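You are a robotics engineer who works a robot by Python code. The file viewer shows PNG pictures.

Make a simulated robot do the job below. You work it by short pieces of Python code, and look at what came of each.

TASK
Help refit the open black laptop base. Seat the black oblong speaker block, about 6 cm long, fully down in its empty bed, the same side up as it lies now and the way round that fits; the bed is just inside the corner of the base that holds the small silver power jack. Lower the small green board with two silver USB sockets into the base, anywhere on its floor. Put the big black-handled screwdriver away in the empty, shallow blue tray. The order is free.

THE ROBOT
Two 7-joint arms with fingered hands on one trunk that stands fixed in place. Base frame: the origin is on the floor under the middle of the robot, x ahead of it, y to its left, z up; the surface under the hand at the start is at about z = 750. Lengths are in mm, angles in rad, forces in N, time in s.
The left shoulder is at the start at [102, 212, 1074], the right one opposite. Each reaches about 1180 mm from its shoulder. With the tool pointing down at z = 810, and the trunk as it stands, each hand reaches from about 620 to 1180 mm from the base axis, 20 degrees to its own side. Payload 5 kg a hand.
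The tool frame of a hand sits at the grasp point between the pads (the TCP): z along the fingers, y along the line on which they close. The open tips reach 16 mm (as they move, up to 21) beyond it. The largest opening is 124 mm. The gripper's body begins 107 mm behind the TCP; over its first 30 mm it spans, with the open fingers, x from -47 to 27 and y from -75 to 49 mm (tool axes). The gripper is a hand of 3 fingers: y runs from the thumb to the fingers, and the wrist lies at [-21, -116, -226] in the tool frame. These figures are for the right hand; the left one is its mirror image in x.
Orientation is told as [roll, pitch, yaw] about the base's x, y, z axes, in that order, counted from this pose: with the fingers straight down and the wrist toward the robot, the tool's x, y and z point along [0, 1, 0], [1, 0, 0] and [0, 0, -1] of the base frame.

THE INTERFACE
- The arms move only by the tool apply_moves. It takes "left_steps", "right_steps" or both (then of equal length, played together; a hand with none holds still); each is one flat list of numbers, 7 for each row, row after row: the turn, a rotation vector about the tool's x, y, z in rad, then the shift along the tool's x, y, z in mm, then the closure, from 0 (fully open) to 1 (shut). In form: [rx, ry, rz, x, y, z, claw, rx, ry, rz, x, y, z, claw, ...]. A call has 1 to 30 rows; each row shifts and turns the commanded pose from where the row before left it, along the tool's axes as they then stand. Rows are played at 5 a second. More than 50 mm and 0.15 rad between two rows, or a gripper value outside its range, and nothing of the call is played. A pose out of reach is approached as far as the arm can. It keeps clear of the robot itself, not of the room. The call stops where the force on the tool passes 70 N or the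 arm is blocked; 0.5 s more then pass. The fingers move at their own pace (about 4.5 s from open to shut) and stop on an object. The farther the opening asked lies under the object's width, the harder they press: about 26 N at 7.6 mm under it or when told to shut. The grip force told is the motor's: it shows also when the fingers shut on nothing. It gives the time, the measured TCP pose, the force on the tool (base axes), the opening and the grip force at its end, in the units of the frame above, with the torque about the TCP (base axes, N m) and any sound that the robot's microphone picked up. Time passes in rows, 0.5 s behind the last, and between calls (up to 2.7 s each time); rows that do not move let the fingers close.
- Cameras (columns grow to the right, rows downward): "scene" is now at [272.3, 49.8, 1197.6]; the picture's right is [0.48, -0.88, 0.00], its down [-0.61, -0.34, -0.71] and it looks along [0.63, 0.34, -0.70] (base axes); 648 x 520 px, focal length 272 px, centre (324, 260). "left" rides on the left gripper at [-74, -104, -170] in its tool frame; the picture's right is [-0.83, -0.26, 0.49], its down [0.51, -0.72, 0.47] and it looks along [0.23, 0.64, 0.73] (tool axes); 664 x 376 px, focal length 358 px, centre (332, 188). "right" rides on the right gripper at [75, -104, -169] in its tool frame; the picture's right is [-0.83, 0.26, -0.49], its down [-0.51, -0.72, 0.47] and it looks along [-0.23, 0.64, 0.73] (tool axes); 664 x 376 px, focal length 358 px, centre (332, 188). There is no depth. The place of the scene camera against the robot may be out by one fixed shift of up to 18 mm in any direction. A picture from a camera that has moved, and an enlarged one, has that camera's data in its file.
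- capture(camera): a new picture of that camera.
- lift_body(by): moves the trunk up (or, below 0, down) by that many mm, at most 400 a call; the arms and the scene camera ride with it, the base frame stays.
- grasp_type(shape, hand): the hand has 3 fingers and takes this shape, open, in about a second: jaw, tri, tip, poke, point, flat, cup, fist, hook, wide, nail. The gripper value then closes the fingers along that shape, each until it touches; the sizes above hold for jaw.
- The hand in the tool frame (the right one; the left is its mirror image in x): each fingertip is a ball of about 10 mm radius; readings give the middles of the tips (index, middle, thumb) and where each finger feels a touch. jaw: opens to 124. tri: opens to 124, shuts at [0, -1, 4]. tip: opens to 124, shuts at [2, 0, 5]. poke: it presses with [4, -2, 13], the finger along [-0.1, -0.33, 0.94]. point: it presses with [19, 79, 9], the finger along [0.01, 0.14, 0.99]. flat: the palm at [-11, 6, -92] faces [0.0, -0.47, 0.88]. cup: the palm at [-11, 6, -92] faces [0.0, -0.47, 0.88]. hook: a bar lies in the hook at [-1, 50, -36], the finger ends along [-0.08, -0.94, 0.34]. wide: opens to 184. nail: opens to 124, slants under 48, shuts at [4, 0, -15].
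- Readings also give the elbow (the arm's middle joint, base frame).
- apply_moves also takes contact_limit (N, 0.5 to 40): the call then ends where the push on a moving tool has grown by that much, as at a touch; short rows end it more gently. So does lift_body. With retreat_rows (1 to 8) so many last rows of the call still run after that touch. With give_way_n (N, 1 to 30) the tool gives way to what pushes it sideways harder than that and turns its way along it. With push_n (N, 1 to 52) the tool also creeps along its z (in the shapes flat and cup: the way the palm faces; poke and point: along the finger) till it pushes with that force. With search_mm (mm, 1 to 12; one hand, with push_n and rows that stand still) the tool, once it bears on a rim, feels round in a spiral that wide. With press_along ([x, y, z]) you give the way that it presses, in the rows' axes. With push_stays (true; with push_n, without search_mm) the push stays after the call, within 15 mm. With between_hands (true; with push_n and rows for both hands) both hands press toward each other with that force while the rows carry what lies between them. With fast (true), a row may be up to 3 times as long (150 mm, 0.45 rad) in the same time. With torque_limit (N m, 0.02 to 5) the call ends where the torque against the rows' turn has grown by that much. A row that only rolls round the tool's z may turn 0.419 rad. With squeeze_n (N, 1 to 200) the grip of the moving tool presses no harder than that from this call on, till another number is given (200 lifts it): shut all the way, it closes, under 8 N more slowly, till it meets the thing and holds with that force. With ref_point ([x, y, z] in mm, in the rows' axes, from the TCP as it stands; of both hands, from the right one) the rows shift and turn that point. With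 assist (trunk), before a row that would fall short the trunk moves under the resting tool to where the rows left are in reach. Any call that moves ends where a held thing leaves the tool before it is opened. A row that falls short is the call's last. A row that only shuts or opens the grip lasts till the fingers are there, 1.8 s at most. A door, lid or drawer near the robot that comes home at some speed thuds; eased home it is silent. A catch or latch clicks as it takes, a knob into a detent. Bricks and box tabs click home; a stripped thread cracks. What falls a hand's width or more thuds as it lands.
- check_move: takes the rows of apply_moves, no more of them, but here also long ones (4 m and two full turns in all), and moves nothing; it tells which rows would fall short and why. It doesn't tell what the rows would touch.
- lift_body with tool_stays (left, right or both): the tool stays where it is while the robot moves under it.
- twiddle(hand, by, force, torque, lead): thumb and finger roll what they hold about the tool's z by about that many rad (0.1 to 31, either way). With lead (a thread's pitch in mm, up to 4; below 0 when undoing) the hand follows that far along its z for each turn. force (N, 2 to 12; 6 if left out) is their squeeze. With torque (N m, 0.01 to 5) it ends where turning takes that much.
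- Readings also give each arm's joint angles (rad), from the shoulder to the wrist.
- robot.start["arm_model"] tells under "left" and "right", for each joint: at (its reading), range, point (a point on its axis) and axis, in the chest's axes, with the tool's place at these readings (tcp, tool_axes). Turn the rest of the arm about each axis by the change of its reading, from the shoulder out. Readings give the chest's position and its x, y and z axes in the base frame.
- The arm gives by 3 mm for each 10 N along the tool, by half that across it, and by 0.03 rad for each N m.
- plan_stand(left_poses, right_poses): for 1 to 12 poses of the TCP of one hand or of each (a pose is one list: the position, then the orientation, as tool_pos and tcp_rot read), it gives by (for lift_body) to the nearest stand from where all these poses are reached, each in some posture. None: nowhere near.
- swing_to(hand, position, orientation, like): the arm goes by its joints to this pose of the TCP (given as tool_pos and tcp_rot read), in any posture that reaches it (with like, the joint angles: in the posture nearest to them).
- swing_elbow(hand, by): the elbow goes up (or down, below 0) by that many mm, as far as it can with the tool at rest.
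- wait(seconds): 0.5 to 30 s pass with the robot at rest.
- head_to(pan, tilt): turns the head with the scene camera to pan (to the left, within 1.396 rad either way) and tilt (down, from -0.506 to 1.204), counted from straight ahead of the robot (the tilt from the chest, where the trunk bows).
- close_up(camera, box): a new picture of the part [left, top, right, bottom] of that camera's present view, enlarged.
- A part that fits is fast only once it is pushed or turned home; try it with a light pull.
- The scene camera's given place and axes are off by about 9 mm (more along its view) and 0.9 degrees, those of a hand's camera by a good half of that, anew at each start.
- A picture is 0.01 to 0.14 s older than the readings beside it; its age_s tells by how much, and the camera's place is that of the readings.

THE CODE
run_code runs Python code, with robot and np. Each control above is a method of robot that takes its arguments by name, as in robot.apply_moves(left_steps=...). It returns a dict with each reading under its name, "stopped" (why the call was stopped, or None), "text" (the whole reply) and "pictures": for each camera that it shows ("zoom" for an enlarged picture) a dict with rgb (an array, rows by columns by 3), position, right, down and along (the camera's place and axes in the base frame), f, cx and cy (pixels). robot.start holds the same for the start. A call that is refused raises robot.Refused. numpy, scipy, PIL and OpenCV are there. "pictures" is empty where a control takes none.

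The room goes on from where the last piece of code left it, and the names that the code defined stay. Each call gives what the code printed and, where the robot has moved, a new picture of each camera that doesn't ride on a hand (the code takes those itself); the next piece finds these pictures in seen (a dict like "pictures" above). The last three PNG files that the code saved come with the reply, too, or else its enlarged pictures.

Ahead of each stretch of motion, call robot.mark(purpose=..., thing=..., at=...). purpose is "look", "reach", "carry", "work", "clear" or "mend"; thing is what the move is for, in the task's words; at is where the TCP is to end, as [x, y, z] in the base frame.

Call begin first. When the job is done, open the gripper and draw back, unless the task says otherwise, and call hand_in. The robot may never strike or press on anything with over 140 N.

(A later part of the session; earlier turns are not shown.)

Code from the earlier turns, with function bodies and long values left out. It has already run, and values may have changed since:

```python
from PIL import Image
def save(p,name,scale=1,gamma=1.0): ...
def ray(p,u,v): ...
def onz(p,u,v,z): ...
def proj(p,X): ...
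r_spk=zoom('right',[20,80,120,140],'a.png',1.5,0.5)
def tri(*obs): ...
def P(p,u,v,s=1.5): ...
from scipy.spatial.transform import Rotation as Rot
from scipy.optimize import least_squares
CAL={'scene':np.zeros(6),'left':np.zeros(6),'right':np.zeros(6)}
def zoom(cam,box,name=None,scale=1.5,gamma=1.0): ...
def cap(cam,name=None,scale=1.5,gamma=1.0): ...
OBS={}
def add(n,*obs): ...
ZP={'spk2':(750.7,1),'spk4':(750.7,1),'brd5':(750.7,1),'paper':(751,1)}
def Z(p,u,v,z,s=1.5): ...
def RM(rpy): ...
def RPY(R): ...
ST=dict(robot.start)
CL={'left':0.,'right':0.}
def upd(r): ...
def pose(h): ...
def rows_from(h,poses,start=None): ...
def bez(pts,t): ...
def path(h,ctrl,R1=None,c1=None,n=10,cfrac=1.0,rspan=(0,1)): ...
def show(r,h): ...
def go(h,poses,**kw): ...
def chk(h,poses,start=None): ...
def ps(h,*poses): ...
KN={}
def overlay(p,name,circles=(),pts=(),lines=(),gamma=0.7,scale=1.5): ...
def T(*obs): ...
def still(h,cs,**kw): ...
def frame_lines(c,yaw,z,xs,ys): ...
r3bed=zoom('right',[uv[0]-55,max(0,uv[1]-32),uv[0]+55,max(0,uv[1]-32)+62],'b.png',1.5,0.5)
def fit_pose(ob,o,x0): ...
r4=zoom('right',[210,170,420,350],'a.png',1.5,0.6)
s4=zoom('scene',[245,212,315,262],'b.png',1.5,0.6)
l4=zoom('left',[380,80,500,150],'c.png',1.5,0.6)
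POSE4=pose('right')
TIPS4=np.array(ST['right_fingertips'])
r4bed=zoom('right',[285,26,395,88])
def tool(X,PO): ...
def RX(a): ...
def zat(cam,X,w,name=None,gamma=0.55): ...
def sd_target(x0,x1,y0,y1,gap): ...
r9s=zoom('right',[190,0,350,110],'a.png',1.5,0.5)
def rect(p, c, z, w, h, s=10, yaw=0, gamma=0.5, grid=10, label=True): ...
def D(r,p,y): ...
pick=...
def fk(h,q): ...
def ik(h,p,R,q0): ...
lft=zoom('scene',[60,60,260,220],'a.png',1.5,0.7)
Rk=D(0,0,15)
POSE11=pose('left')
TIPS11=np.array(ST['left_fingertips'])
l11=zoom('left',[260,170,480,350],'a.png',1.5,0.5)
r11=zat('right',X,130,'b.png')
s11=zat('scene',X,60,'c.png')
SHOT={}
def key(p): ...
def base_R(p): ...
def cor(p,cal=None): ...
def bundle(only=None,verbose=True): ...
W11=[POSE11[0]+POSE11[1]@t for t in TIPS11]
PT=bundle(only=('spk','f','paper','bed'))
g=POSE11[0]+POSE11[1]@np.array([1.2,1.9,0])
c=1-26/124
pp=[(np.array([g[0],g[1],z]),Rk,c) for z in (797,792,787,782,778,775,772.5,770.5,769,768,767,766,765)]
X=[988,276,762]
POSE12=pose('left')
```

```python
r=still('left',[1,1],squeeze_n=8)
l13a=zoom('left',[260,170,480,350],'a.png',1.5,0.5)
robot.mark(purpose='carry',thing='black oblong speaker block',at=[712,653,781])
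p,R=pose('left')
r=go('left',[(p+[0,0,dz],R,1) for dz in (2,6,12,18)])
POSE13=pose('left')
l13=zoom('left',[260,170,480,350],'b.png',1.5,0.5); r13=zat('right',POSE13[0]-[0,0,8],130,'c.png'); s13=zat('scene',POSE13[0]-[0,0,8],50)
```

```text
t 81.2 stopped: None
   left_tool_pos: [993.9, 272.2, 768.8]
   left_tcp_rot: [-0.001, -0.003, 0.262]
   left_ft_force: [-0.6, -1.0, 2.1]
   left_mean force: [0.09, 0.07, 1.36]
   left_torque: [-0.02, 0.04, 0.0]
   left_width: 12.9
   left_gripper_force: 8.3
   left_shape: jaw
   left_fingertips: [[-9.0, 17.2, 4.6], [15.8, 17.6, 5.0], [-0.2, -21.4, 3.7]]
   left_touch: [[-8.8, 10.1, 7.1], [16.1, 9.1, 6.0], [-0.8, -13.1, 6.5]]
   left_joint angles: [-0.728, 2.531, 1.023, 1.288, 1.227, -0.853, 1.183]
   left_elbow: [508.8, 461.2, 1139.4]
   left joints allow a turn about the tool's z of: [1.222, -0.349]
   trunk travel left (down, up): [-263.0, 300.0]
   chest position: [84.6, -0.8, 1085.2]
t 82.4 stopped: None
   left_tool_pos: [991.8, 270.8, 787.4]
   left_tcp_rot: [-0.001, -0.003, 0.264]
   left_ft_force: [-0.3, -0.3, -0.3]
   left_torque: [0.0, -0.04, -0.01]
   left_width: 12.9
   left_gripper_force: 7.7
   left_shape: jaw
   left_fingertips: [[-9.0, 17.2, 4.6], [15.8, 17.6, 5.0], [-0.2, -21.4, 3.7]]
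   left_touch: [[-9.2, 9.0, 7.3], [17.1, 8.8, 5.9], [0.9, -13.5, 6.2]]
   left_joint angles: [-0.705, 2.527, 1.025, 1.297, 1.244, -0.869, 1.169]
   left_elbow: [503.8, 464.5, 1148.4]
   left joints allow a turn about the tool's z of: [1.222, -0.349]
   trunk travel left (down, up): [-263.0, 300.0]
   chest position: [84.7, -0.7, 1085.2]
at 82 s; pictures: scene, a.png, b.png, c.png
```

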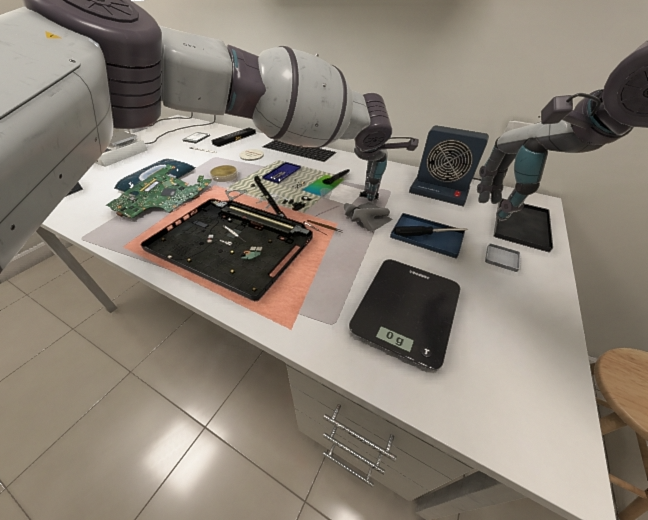

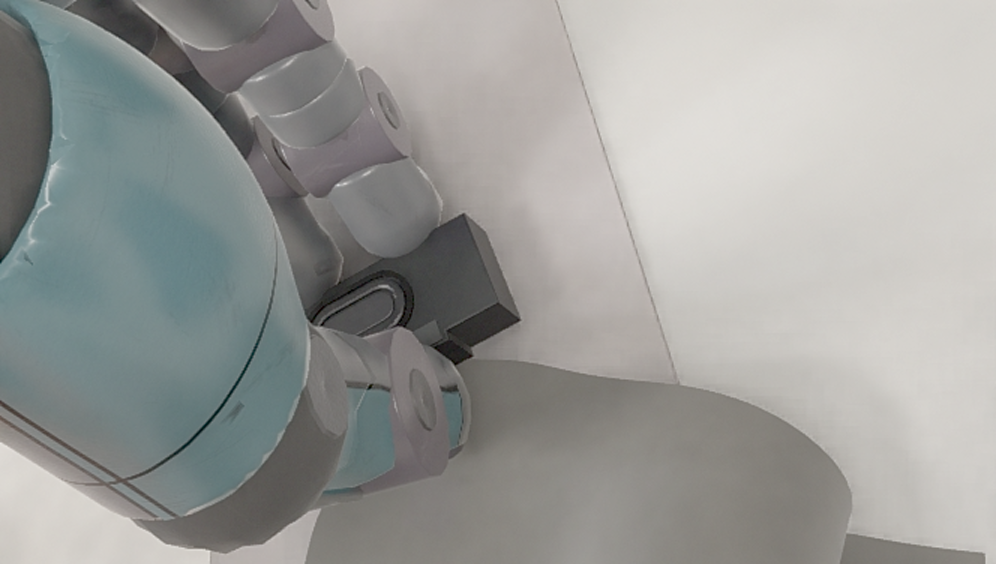

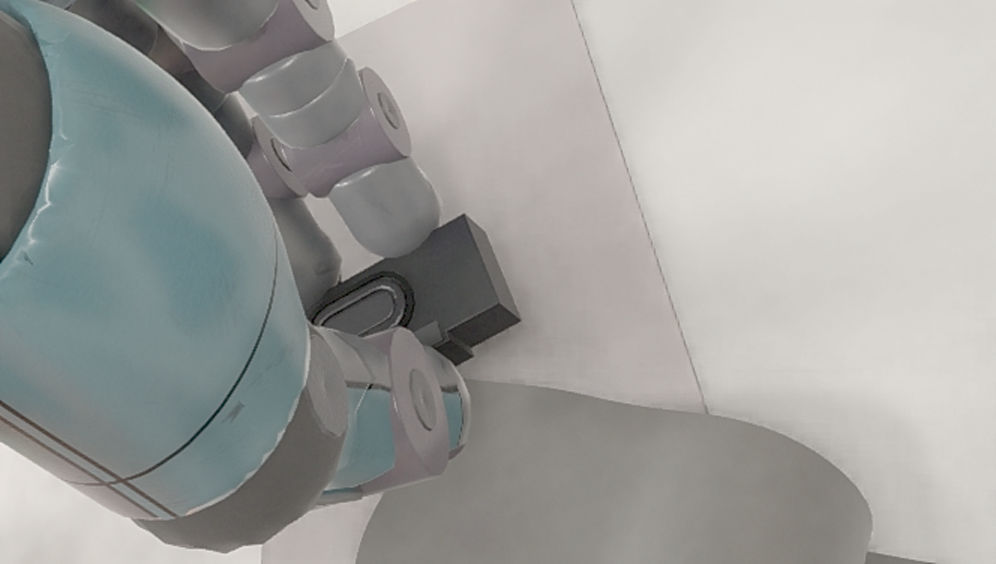

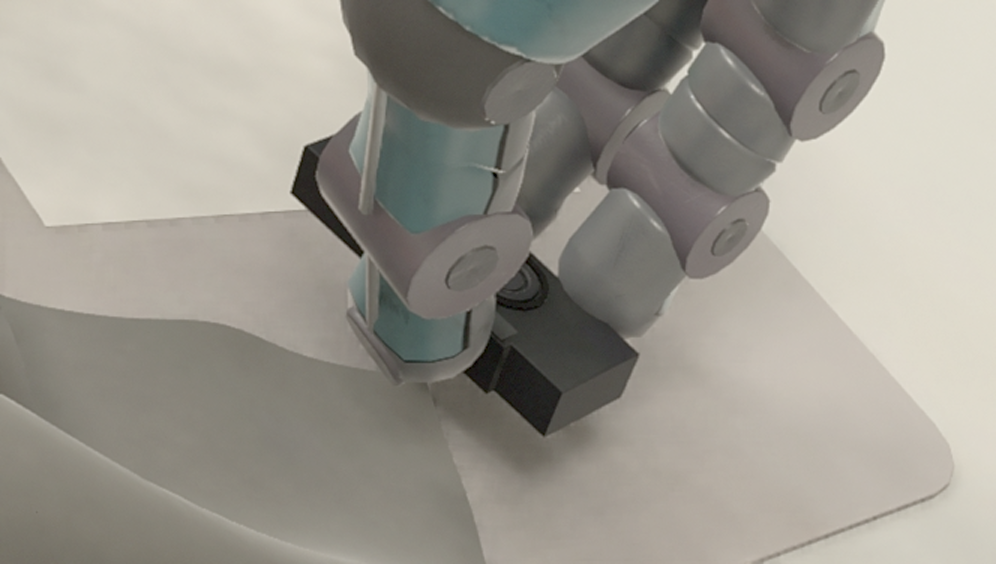

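```python
# speaker model: origin at middle of bounding box on the top face; x toward the step side, y toward the square end, z up (as it will sit in the bed)
Wd=22.8; Ln=57.0; Ht=10.1
SM={'spk0':(-11.4,28.5,0),'spk1':(8.8,28.5,0),'spk2':(8.8,28.5,-Ht),'spk6':(-11.4,28.5,-Ht),'spk3':(8.4,-28.5,0),'spk4':(8.4,-28.5,-Ht),'spk5':(-11.0,-19.8,0),'spk7':(11.2,17.3,-Ht),'spk8':(11.3,-3.7,-Ht),'spk7t':(11.2,17.3,0),'spk8t':(11.3,-3.7,0),'n1':(-4,-28.5,0),'n1b':(-4,-28.5,-Ht),'spk5b':(-11,-19.8,-Ht)}
SM={k:np.array(v,float) for k,v in SM.items()}
OUT=np.array([(-11.4,28.5),(8.8,28.5),(8.8,17.3),(11.2,17.3),(11.3,-3.7),(8.4,-3.7),(8.4,-28.5),(-4,-28.5),(-4,-19.8),(-11,-19.8),(-11.4,28.5)])
def spk_lines(x): 
    Rr=Rot.from_rotvec(x[:3]); return [Rr.apply(np.c_[OUT,np.full(len(OUT),z)])+x[3:] for z in (0,-Ht)]
def fit_spk(obs,x0):
    x,e=fit_pose([(SM[k],p,u,v) for k,p,u,v in obs],np.zeros(3),x0); print('spk',x[3:].round(2),'rpy',np.degrees(Rot.from_rotvec(x[:3]).as_euler('xyz')).round(1),e); return x
x_tab=fit_spk([(k,p,u*1.5,v*1.5) for k in SM if k in OBS for p,u,v in OBS[k]],np.r_[0,0,np.radians(-165),988,276,763])
xs=fit_spk([('spk0',l13,465,214),('spk1',l13,500,303),('spk2',l13,521,320),('spk6',l13,486,233),('spk7',l13,473,355),('spk0',r13,638,355),('spk1',r13,561,394),('spk2',r13,546,436),('spk6',r13,621,396),('spk3',r13,305,147),('spk4',r13,290,191),('spk7',r13,488,393)],x_tab+[0,0,0,0,0,18])
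Rin=POSE13[1].T@Rot.from_rotvec(xs[:3]).as_matrix(); tin=tool(xs[3:],POSE13); print(Rin,tin)
def hand_for(c,rpy):
    Rh=Rot.from_euler('xyz',np.radians(rpy)).as_matrix()@Rin.T; return np.array(c)-Rh@tin,Rh
hp,Rh=hand_for([711,646.5,778],[0,-20,0.7]); print(hp,np.degrees(RPY(Rh)))
def carry(sign,endz,n=28,dyaw=0):
    p,R=pose('left'); e0=RPY(R); e1=RPY(Rh).copy(); e1[2]+=np.radians(dyaw)
    while (e1[2]-e0[2])*sign<0: e1[2]+=sign*2*np.pi
    pp=path('left',[(990,275,870),(720,640,880),(hp[0],hp[1],endz)],R,1,n=n); out=[]
    for i,(q,_,c) in enumerate(pp):
        t=(i+1)/n; s=0.55*t+0.45*(3*t*t-2*t**3); out.append((q,RM(e0+(e1-e0)*s),1))
    return out
for sg,dy in ((1,0),(-1,0),(-1,-2),(-1,-4)):
    pp=carry(sg,815,dyaw=dy); print(sg,dy); chk('left',pp+[(hp-[0,0,10],pp[-1][1],1)])
```

```text
spk [989.45 277.01 762.79] rpy [  -0.2   -3.  -164.5] [[0.2, 0.1], [0.0, -0.2], [0.1, 0.1], [0.1, 0.2], [0.1, -0.3], [0.2, -0.2], [0.1, 0.0], [-0.1, 0.1], [0.1, -0.2], [0.2, 0.3], [0.1, -0.0], [0.6, -0.2], [0.0, -0.1], [-0.1, -0.2], [-0.0, -0.2], [-0.2, 0.0], [0.0, -0.0], [-0.1, 0.0], [-0.2, -0.1], [-0.2, -0.0], [-0.4, -0.3], [-0.2, -0.0], [0.2, -0.3], [-0.2, 0.0], [-0.0, -0.0], [0.1, 0.0], [-1.0, -0.5], [0.1, -0.5], [0.1, -0.3], [-0.0, -0.3], [-0.1, 0.0], [0.1, 0.2], [0.7, 0.2], [-0.0, 0.3], [-0.2, 0.2], [0.1, 0.2], [0.1, 0.5], [-0.1, -0.1], [0.1, -0.1], [0.2, -0.0], [0.0, 0.1], [0.1, -0.2], [0.1, -0.2], [-0.1, 0.7], [-0.4, 0.2], [-0.4, 0.2], [-0.3, 0.3], [-0.1, 0.5], [-0.3, 0.2], [0.1, 0.1]]
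spk [988.95 276.02 780.76] rpy [  -1.3    0.6 -164.7] [[0.0, -0.4], [0.1, -0.2], [0.1, -0.2], [-0.0, -0.4], [0.3, 0.3], [0.2, -0.1], [0.1, -0.1], [-0.5, 0.0], [-0.2, 0.1], [-0.0, -0.3], [0.1, 0.3], [-0.7, 0.1]]
[[-0.002 -1.    -0.023]
 [-1.     0.003 -0.007]
 [ 0.007  0.023 -1.   ]] [ 5.785 -1.41   6.634]
[707.263 652.087 783.855] [  -1.388   20.408 -179.454]
1 0
every row is in reach
left fingertips at the last pose, as now bent (base frame): [[694.0, 662.0, 764.0], [695.0, 637.0, 763.0], [730.0, 654.0, 778.0]]
-1 0
every row is in reach
left fingertips at the last pose, as now bent (base frame): [[695.0, 662.0, 764.0], [695.0, 637.0, 763.0], [730.0, 654.0, 778.0]]
-1 -2
every row is in reach
left fingertips at the last pose, as now bent (base frame): [[695.0, 663.0, 764.0], [694.0, 638.0, 763.0], [730.0, 653.0, 777.0]]
-1 -4
left hand would fall short: row 28, 29 (row 28: joint 7 at its end (1 is at the shoulder); short by 3.0 mm and 0.052 rad; another posture of the arm reaches the last pose; with assist the robot looks for a place from which the rows are in reach)
left fingertips at the last pose, as now bent (base frame): [[695.0, 663.0, 764.0], [694.0, 638.0, 763.0], [730.0, 652.0, 778.0]]
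at 82 s; pictures: scene
```

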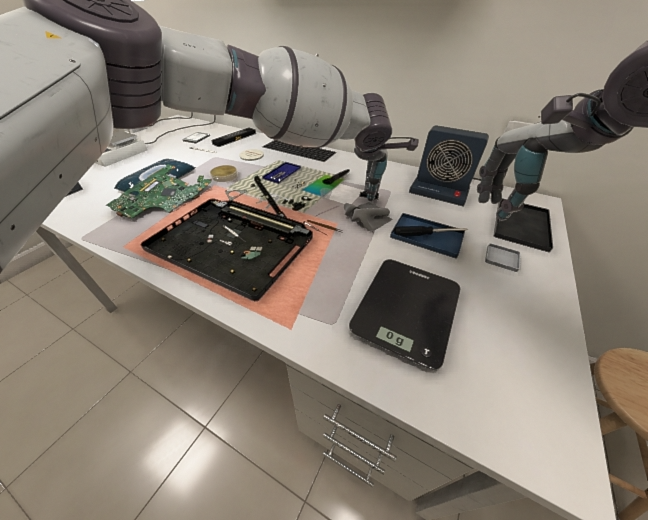

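```python
pp=carry(1,812,dyaw=15); chk('left',pp+[(hp-[0,0,10],pp[-1][1],1)])
robot.mark(purpose='carry',thing='black oblong speaker block',at=[float(v) for v in hp])
pp=carry(1,812,n=29)
r=go('left',pp)
POSE14=pose('left')
L14=cap('left','a.png',1.5,0.6)
l14=zoom('left',[260,170,520,376],'b.png',1.5,0.5); s14=zat('scene',[712,647,780],50,'c.png',0.5)
```

```text
left hand would fall short: row 28 (row 28: joint 2, 7 at its end (1 is at the shoulder); short by 3.0 mm and 0.035 rad; another posture of the arm reaches the last pose; with assist the robot looks for a place from which the rows are in reach)
left fingertips at the last pose, as now bent (base frame): [[692.0, 658.0, 764.0], [699.0, 634.0, 763.0], [729.0, 659.0, 777.0]]
t 89.0 stopped: None
   left_tool_pos: [707.8, 654.8, 811.9]
   left_tcp_rot: [-0.023, 0.347, -3.134]
   left_ft_force: [0.7, 1.0, -0.8]
   left_torque: [0.0, 0.0, -0.02]
   left_width: 12.8
   left_gripper_force: 8.0
   left_shape: jaw
   left_fingertips: [[-9.0, 17.2, 4.6], [15.8, 17.6, 5.0], [-0.2, -21.4, 3.7]]
   left_touch: [[-9.3, 8.7, 7.7], [16.1, 8.8, 6.8], [0.1, -13.3, 5.8]]
   left_joint angles: [-0.152, 2.4, -0.009, 1.347, 2.449, -1.237, 3.004]
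   left_elbow: [377.4, 536.0, 1299.1]
   left joints allow a turn about the tool's z of: [6.283, -0.175]
   trunk travel left (down, up): [-263.0, 300.0]
   chest position: [84.7, -0.6, 1085.2]
at 89 s; pictures: scene, a.png, b.png, c.png
```

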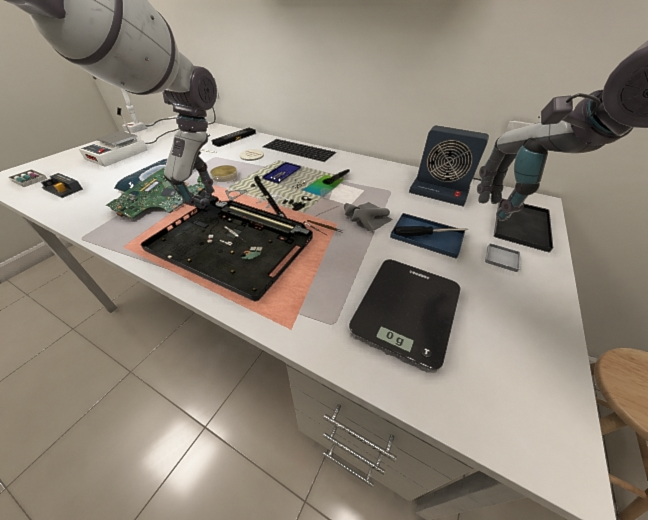

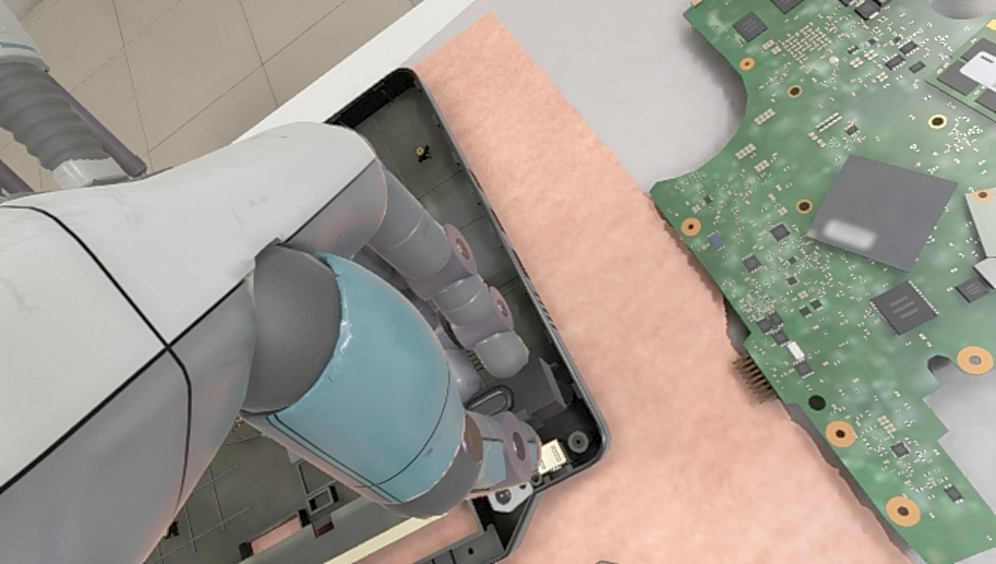

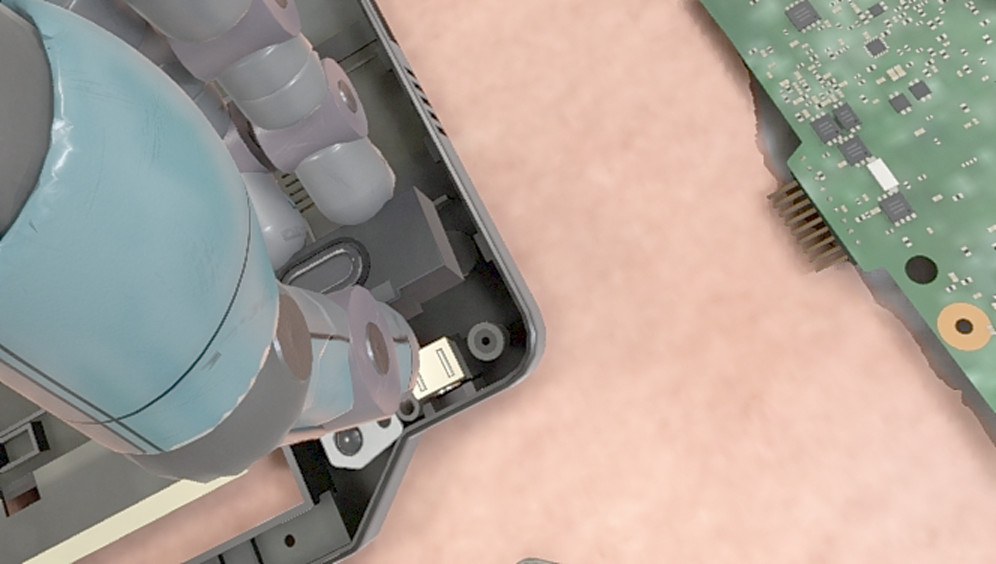

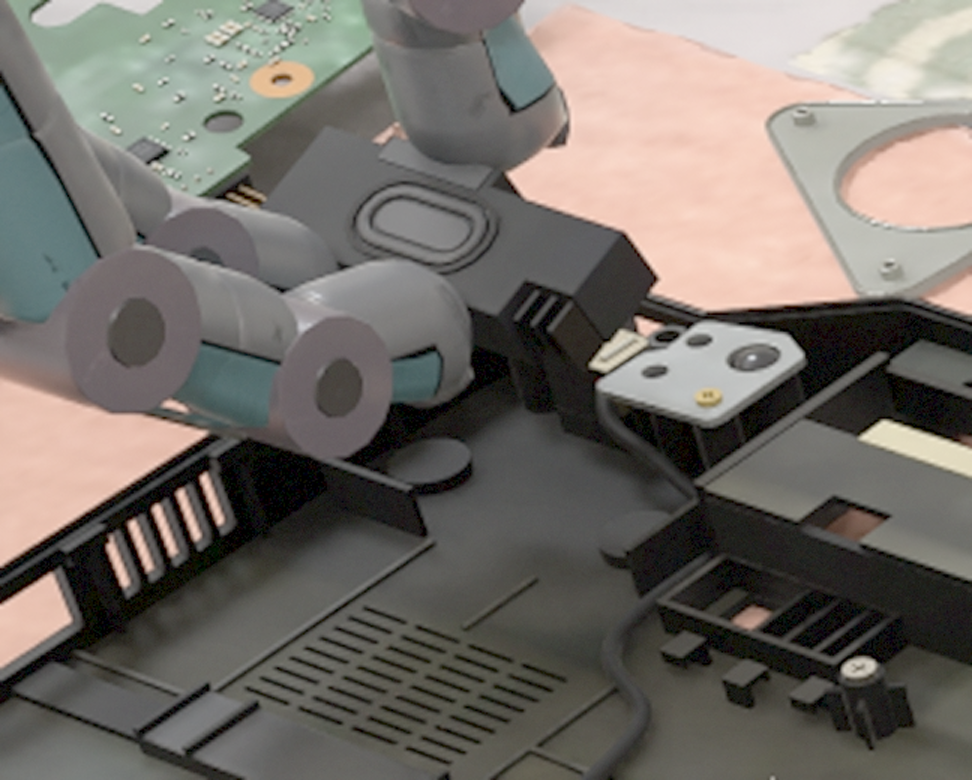

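```python
l14b=zoom('left',[310,222,420,284],'a.png',1.5,0.5)
l14c=zoom('left',[305,275,425,345],'b.png',1.5,0.5)
s14b=zat('scene',[715,645,782],32,'c.png',0.45)
l14d=zoom('left',[220,40,330,130])
```

```text
at 89 s; pictures: a.png, b.png, c.png
```

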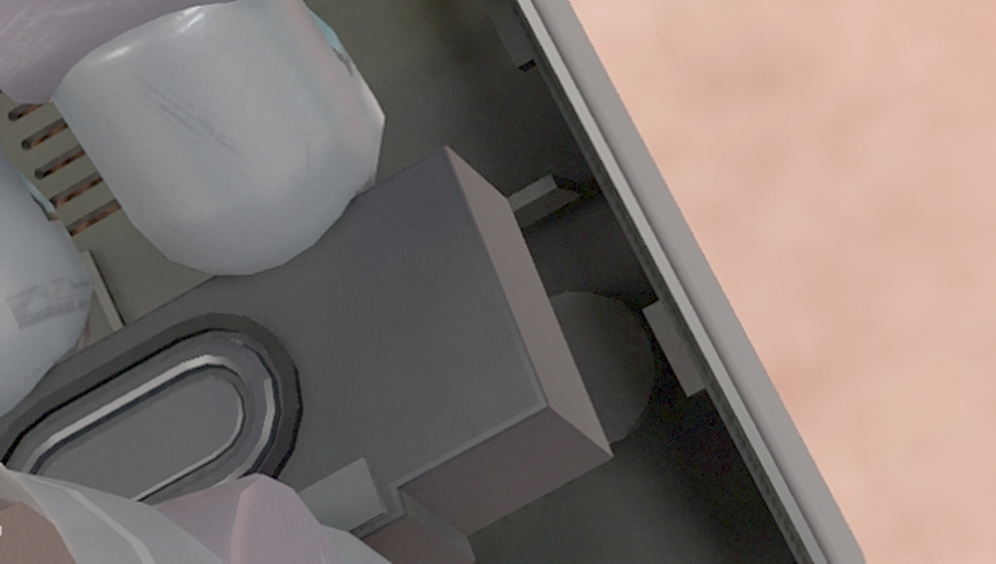

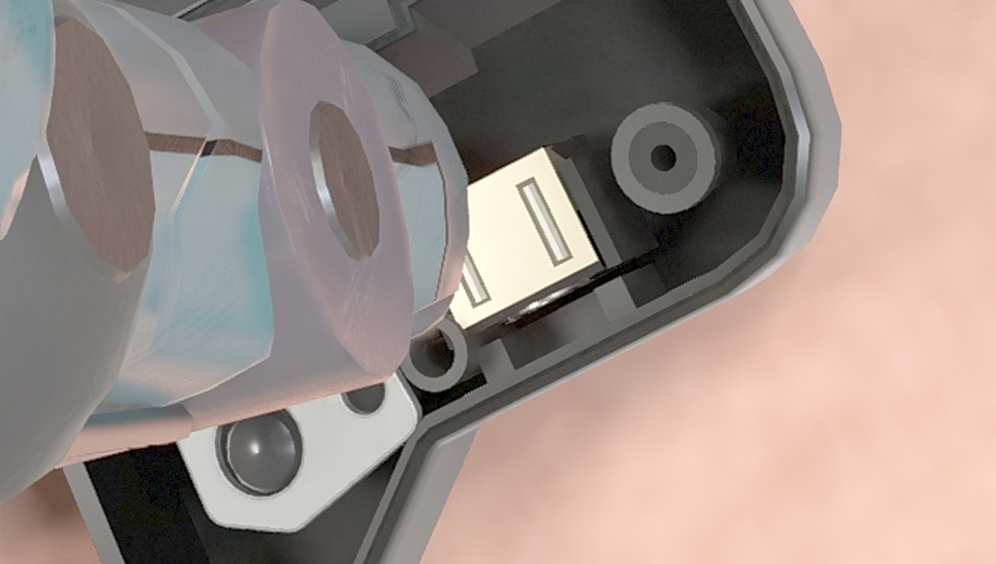

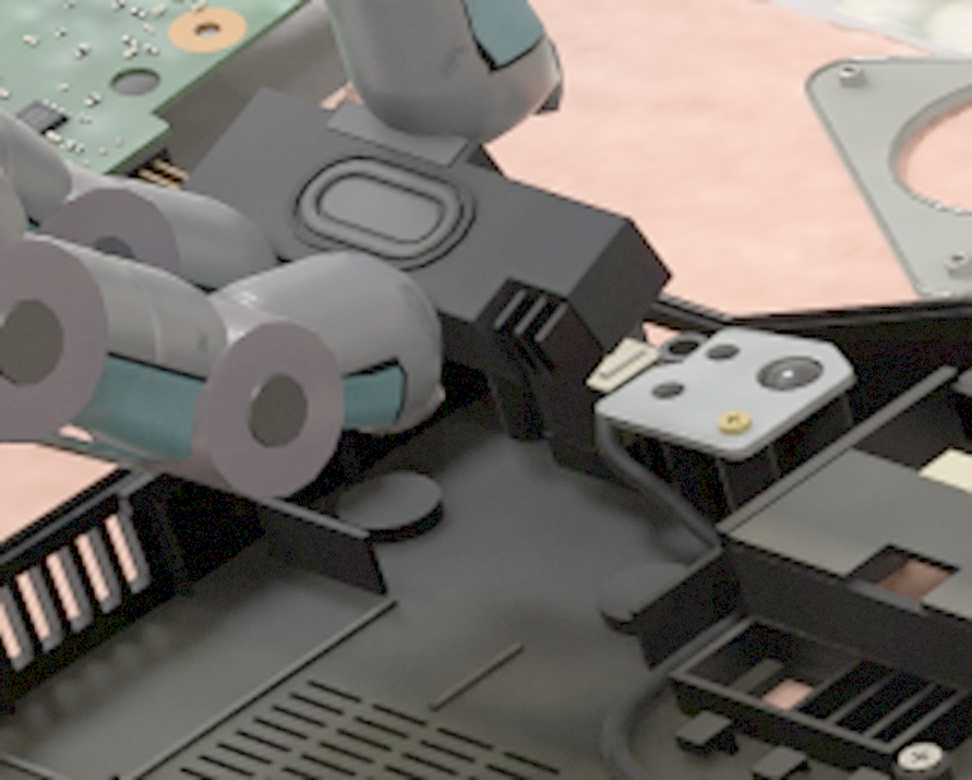

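```python
add('bed_boss',(l14c,663,158)); add('bed_jack',(l14c,545,147)); add('bed_h2',(l14c,364,393),(s14b,722,351)); add('bed_ribLt1',(l14b,553,180)); add('bed_r2',(l14b,86,252),(s14b,432,707))
add('bed_tab1',(l14b,643,309),(r4bed,496,38)); add('bed_tab2',(l14b,687,396),(r4bed,548,62))
add('bed_ring',(l14c,434,357),(r4bed,714,331),(s14b,684,347)); add('bed_big',(l14c,259,452),(r4bed,732,430),(s14b,790,373),(r3bed,876,130))
for k,uv in dict(screw=(734,419),h1=(668,390),r1=(521,647),r3=(394,601),ribLb=(383,594),padL=(389,501),ribRt=(637,613),ribRb=(650,668),box=(670,676)).items(): add('bed_'+k,(s14b,*uv))
add('base0',(L14,421,151))
add('h14_1',(l14b,548,406),(s14b,262,88))
PT=bundle(only=('bed','h14','base0'))
x_pred=np.r_[Rot.from_matrix(POSE14[1]@Rin).as_rotvec(),POSE14[0]+POSE14[1]@tin]; print(x_pred[3:])
x14=fit_spk([('spk0',l14b,446,146),('spk1',l14b,548,406),('spk2',l14b,613,456),('spk6',l14b,506,198),('spk7t',l14b,406,514),('spk7',l14c,478,72),('spk1',s14b,262,88),('spk3',s14b,631,218),('spk4',s14b,671,274),('n1',s14b,565,300),('spk5',s14b,472,322),('spk8t',s14b,480,143)],x_pred)
overlay(s14b,'a.png',lines=spk_lines(x14),gamma=0.45)
Image.fromarray(np.vstack([rect(l14b,(718,660),772,70,50,gamma=0.4),rect(r4bed,(718,645),758,70,50)])).save('b.png')
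def on_tool_x(p,u,v,PO,xt):
    o,d=ray(cor(p),u/1.5,v/1.5); ot=tool(o,PO); dt=PO[1].T@d; return ot+dt*(xt-ot[0])/dt[0]
for nm,q in (('dip',on_tool_x(s14b,277,410,POSE14,26)),('pip',on_tool_x(s14b,27,342,POSE14,26)),('dip rim',on_tool_x(s14b,262,498,POSE14,25)),('thumb ridge',on_tool_x(s14b,556,108,POSE14,4))): print(nm,q,POSE14[0]+POSE14[1]@q)
print([POSE14[0]+POSE14[1]@np.array(t) for t in ST['left_fingertips']])
```

```text
cost 61.832777243988644
scene [ 0.815  0.415 -0.003] [ 3.068 -7.559  4.199] +- [1.7 1.7 1.3]
left [0.212 0.167 0.22 ] [-2.349 -0.753 -3.435] +- [0.9 0.8 1. ]
right [-0.176 -0.007 -0.049] [ 8.198 -2.128  6.717] +- [0.8 0.8 0.7]
base0 [557.3 658.4 763.4] [0.41, 0.89, 0.32] [0.8 0.9 0.8] 
bed_screw [732.6 625.7 775.1] [0.06, 0.08, 0.01, 0.18] [0.7 0.8 0.5] 
bed_h1 [734.9 638.6 774.2] [0.04, 0.03, 0.08, 0.09] [0.7 0.9 0.5] 
bed_h2 [744.3 638.7 774.3] [0.07, 0.03, 0.11, 0.03, 0.2] [0.6 0.6 0.3] 
bed_r1 [701.6 635.3 758.5] [0.04, 0.25, 0.15, 0.23] [0.6 0.7 0.3] 
bed_r2 [687.4 635.3 758.4] [0.02, 0.09, 0.07, 0.06, 0.06] [0.5 0.6 0.2] 
bed_r3 [701.3 655.5 758.4] [0.07, 0.28, 0.06, 0.14] [0.6 0.7 0.3] 
bed_ribRt [706.1 619.1 765.6] [0.11, 0.34, 0.14, 0.31] [0.6 0.8 0.5] 
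bed_ribRb [705.6 618.3 758.3] [0.34, 0.33, 0.13, 0.35] [0.6 0.7 0.3] 
bed_ribLb [701.8 658.  757.9] [0.2, 0.2, 0.04, 0.23] [0.6 0.8 0.3] 
bed_box [700.9 609.7 763. ] [0.04, 0.09, 0.02, 0.15] [0.6 0.7 0.5] 
bed_boss [738.  669.2 770.7] [0.04, 0.05, 0.01] [0.6 0.7 0.3] 
bed_ribLt1 [701.9 675.4 766.3] [0.1, 0.16, 0.01] [0.6 0.7 0.3] 
bed_ribLt2 [702.3 658.1 766. ] [0.04, 0.09] [0.7 1.3 0.8] 
bed_padL [714.3 668.6 760.6] [0.11, 0.1, 0.12] [0.8 1.2 0.7] 
bed_jack [733.2 660.9 772. ] [0.05, 0.26, 0.08] [0.6 0.6 0.3] 
bed_plNL [727.5 642.8 774.4] [0.31, 0.23, 0.18] [0.8 0.9 0.5] 
bed_plNR [727.4 620.3 775.4] [0.22, 0.48, 0.19] [0.7 0.8 0.5] 
bed_wribT [718.1 678.3 771.2] [0.08, 0.17] [0.8 1.4 0.8] 
bed_batt [715.8 613.  773.7] [0.08, 0.3, 0.06] [0.6 0.8 0.5] 
bed_tab1 [714.9 678.6 773.6] [0.08, 0.2] [0.6 0.7 0.3] 
bed_tab2 [721.9 678.7 773.9] [0.02, 0.05] [0.6 0.7 0.3] 
bed_ring [744.  645.3 773.3] [0.14, 0.33, 0.2] [0.6 0.6 0.3] 
bed_big [744.7 628.3 774.2] [0.12, 0.08, 0.13, 0.09] [0.6 0.6 0.3] 
h14_1 [722.4 677.4 810.1] [0.02, 0.16] [0.6 0.7 0.4] 
[711.47  649.197 806.017]
spk [714.32 648.86 806.7 ] rpy [  1.  -20.3   0.4] [[0.0, -0.1], [-0.1, -0.2], [-0.2, -0.2], [0.2, 0.1], [0.1, 0.2], [-0.0, 0.0], [0.0, -0.0], [-0.2, -0.1], [0.1, 0.2], [0.1, -0.3], [-0.1, 0.2], [0.2, -0.0]]
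dip [26.    31.57  -6.556] [676.286 628.416 806.765]
pip [ 26.     48.478 -37.241] [649.959 627.51  829.863]
dip rim [25.    39.073  0.381] [671.572 629.54  797.713]
thumb ridge [  4.    -29.031  17.427] [741.083 651.454 805.303]
[array([693.05 , 663.792, 801.921]), array([693.192, 639.008, 800.872]), array([729.178, 655.247, 815.703])]
at 89 s; pictures: a.png, b.png
```

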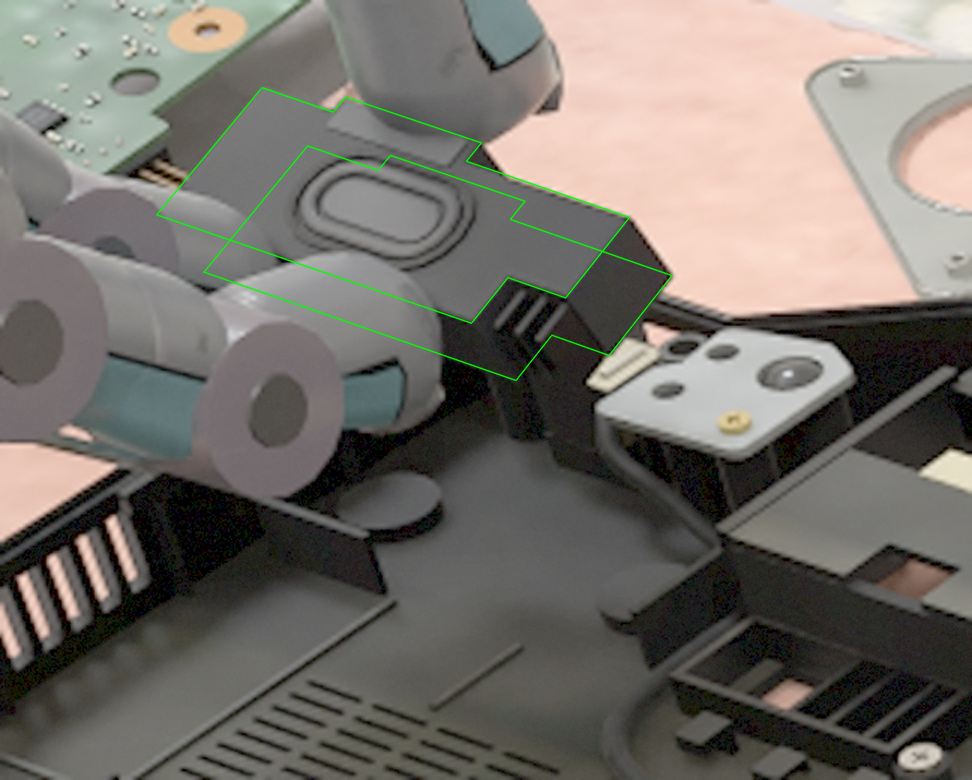

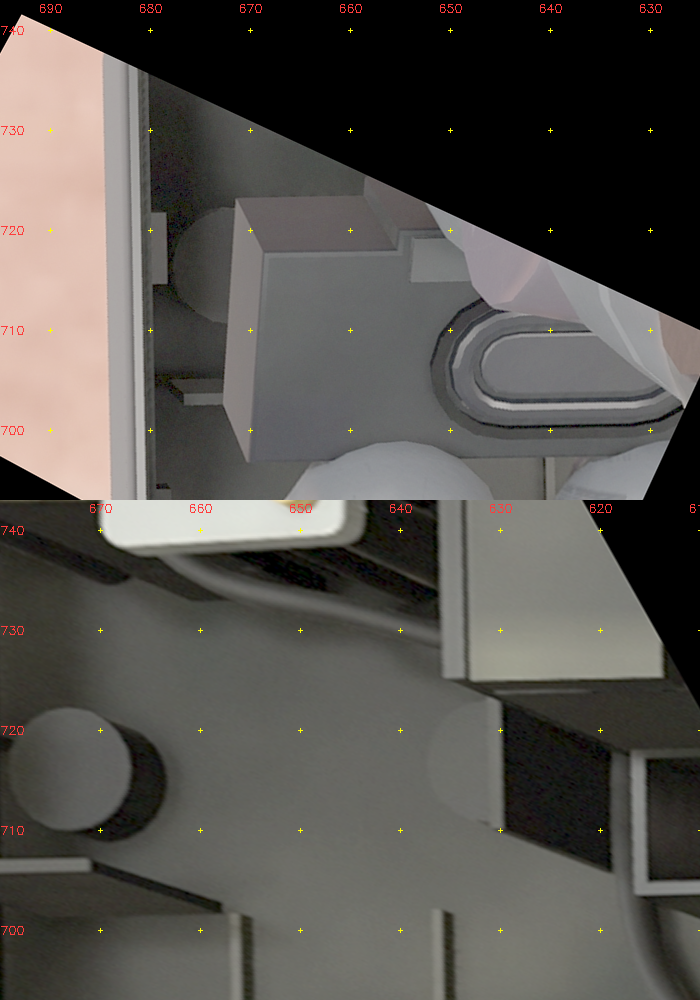

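```python
def rel(h,d,n,c=None,drot=(0,0,0),ease=True,**kw):
    p,R=pose(h); c=CL[h] if c is None else c
    ss=[(0.4*t+0.6*(3*t*t-2*t**3)) if ease else t for t in np.arange(1,n+1)/n]
    return go(h,[(p+np.array(d)*s,Rot.from_rotvec(np.radians(drot)*s).as_matrix()@R,c) for s in ss],**kw)
r=rel('left',[-2.0,0,-19],5,contact_limit=2)
POSE15=pose('left')
l15=zoom('left',[300,225,470,330],'a.png',1.5,0.5)
s15=zat('scene',[712,645,775],34,'b.png',0.45)
```

```text
t 90.5 stopped: None
   left_tool_pos: [705.5, 652.6, 793.2]
   left_tcp_rot: [-0.026, 0.351, -3.134]
   left_ft_force: [-0.4, -0.5, -1.5]
   left_torque: [0.0, -0.01, 0.0]
   left_width: 12.8
   left_gripper_force: 8.5
   left_shape: jaw
   left_fingertips: [[-9.0, 17.2, 4.6], [15.8, 17.6, 5.0], [-0.2, -21.4, 3.7]]
   left_touch: [[-9.2, 9.1, 7.1], [15.4, 8.6, 5.9], [0.2, -12.8, 5.6]]
   left_joint angles: [-0.173, 2.391, -0.003, 1.358, 2.44, -1.21, 3.014]
   left_elbow: [381.0, 537.9, 1290.7]
   left joints allow a turn about the tool's z of: [6.283, -0.175]
   trunk travel left (down, up): [-263.0, 300.0]
   chest position: [84.6, -0.7, 1085.2]
at 90 s; pictures: scene, a.png, b.png
```

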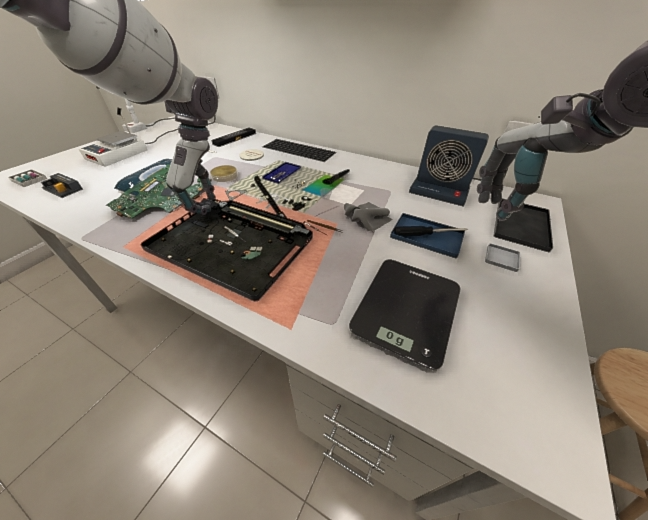

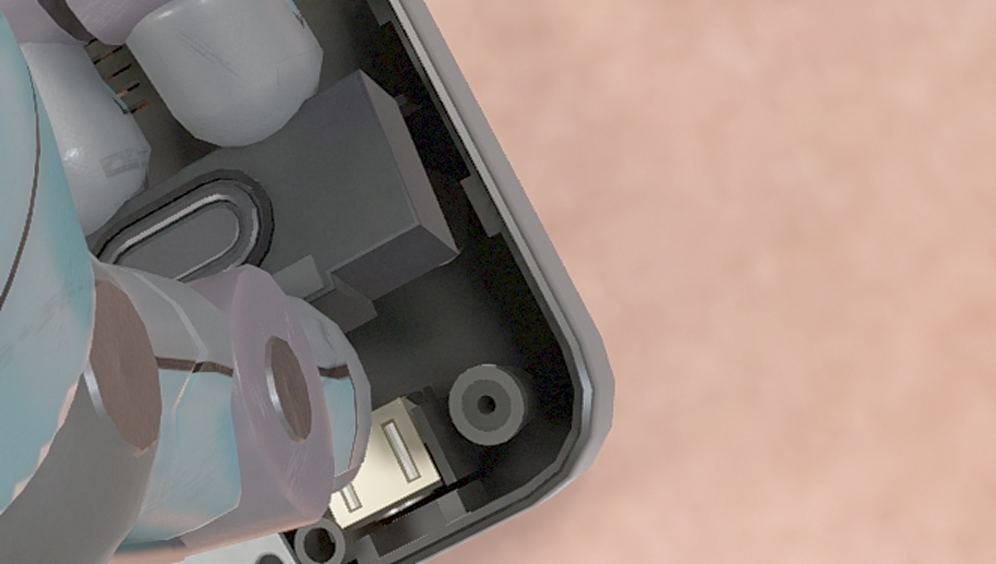

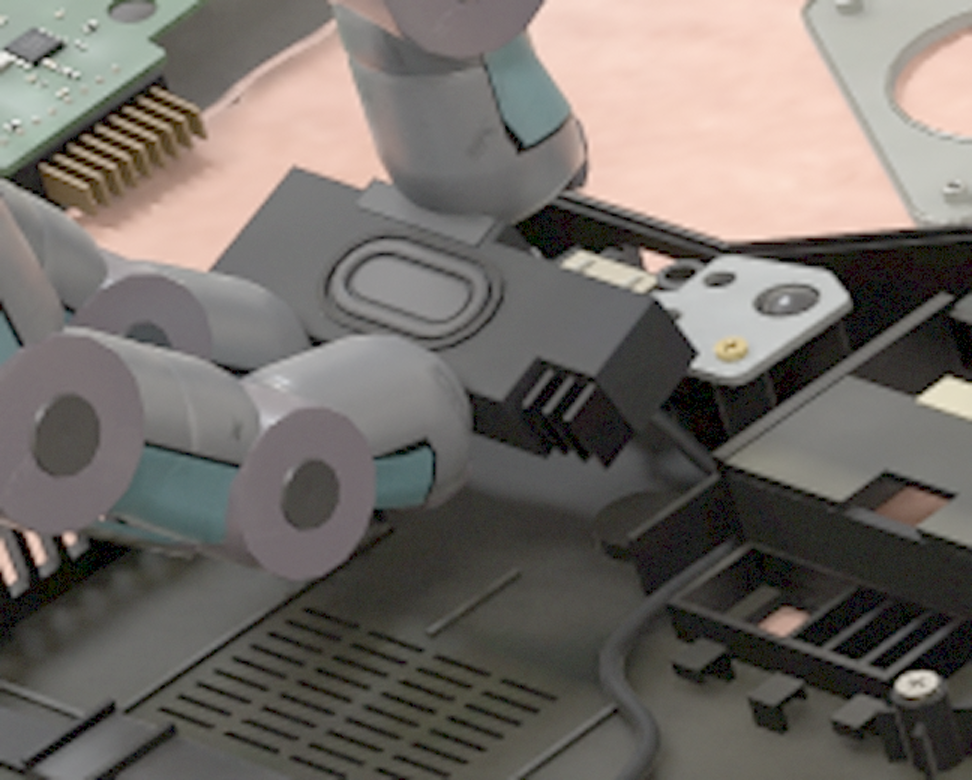

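```python
def register(p,marks):
    k=key(p)
    def f(x):
        SHOT[k]=x
        return np.r_[np.concatenate([(proj(cor(p),PT['bed_'+n])-np.array(uv)/1.5)/p['f']/0.0004 for n,uv in marks.items()]),x/np.array([.002]*3+[1.0]*3)]
    s=least_squares(f,np.zeros(6),x_scale=[.001]*3+[1]*3); SHOT[k]=s.x; print(p['cam'],s.x,np.abs(s.fun[:-6]).max().round(1))
register(l15,dict(boss=(486,404),jack=(402,397),ring=(319,543),tab1=(461,181),tab2=(489,238),ribLt1=(404,98)))
register(s15,dict(screw=(731,346),h2=(719,279),big=(786,299),r1=(519,573),r2=(429,633),ribRt=(634,540),ribRb=(647,594),box=(667,602),ring=(680,273)))
x15=fit_spk([('spk0',l15,360,70),('spk1',l15,420,224),('spk2',l15,459,254),('spk6',l15,396,101),('spk7t',l15,335,288),('spk7',l15,377,316),('spk1',s15,295,167),('spk3',s15,657,298),('spk4',s15,696,354),('n1',s15,593,380),('spk5',s15,501,401),('spk8t',s15,509,223),('n1b',s15,633,435)],x14-[2,2,19][0]*0+np.r_[0,0,0,-2,-2,-19])
overlay(s15,'a.png',lines=spk_lines(x15),gamma=0.45)
def spk_pts(x): return {k:(Rot.from_rotvec(x[:3]).apply(v)+x[3:]).round(1) for k,v in SM.items()}
print(spk_pts(x15))
```

```text
left [-0.001 -0.    -0.002 -0.335 -0.57  -2.039] 2.2
scene [-0.     0.     0.001  0.008  0.119 -0.123] 1.0
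spk [711.2  647.71 788.48] rpy [  1.  -19.7   0.2] [[0.1, -0.0], [-0.1, -0.0], [-0.3, -0.2], [0.1, 0.1], [0.2, 0.2], [-0.1, 0.0], [-0.1, -0.1], [-0.1, 0.1], [0.1, 0.1], [-0.1, -0.2], [-0.2, 0.2], [0.2, 0.0], [0.2, -0.2]]
{'spk0': array([700.2, 676.2, 785.1]), 'spk1': array([719.2, 676.2, 791.9]), 'spk2': array([722.6, 676.4, 782.4]), 'spk6': array([703.6, 676.3, 775.6]), 'spk3': array([719.4, 619.2, 790.9]), 'spk4': array([722.8, 619.4, 781.4]), 'spk5': array([701. , 627.9, 784.5]), 'spk7': array([725. , 665.2, 783. ]), 'spk8': array([725.3, 644.2, 782.7]), 'spk7t': array([721.6, 665. , 792.5]), 'spk8t': array([721.9, 644. , 792.2]), 'n1': array([707.7, 619.2, 786.7]), 'n1b': array([711.1, 619.4, 777.2]), 'spk5b': array([704.4, 628.1, 775. ])}
at 90 s; pictures: a.png
```

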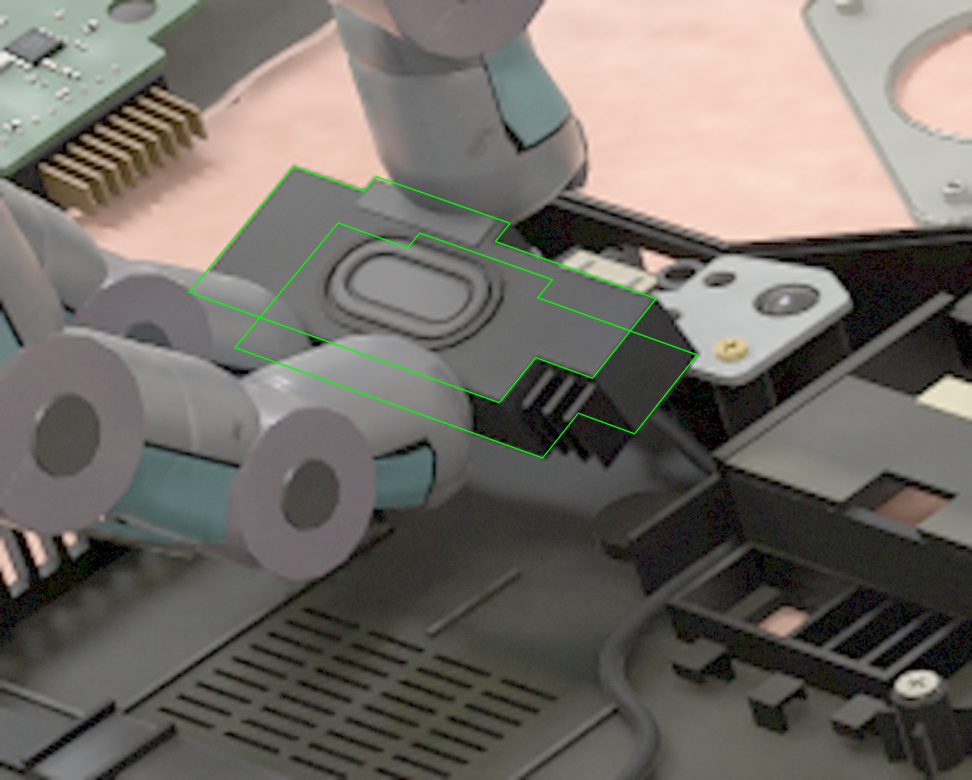

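```python
r=rel('left',[1.2,1.3,-7.5],3,contact_limit=2)
POSE16=pose('left')
l16=zoom('left',[300,225,470,330],'a.png',1.5,0.45)
s16=zat('scene',[712,645,775],34,'b.png',0.45)
```

```text
t 91.5 stopped: None
   left_tool_pos: [708.7, 654.2, 785.4]
   left_tcp_rot: [-0.025, 0.348, -3.133]
   left_ft_force: [0.6, 0.5, -0.8]
   left_torque: [0.01, -0.01, 0.01]
   left_width: 12.8
   left_gripper_force: 8.2
   left_shape: jaw
   left_fingertips: [[-9.0, 17.2, 4.6], [15.8, 17.6, 5.0], [-0.2, -21.4, 3.7]]
   left_touch: [[-8.1, 9.0, 6.3], [15.7, 8.3, 6.4], [-0.5, -12.0, 6.2]]
   left_joint angles: [-0.194, 2.389, 0.003, 1.347, 2.442, -1.203, 3.011]
   left_elbow: [384.8, 537.8, 1281.6]
   left joints allow a turn about the tool's z of: [6.283, -0.175]
   trunk travel left (down, up): [-263.0, 300.0]
   chest position: [84.8, -0.7, 1085.2]
at 92 s; pictures: scene, a.png, b.png
```

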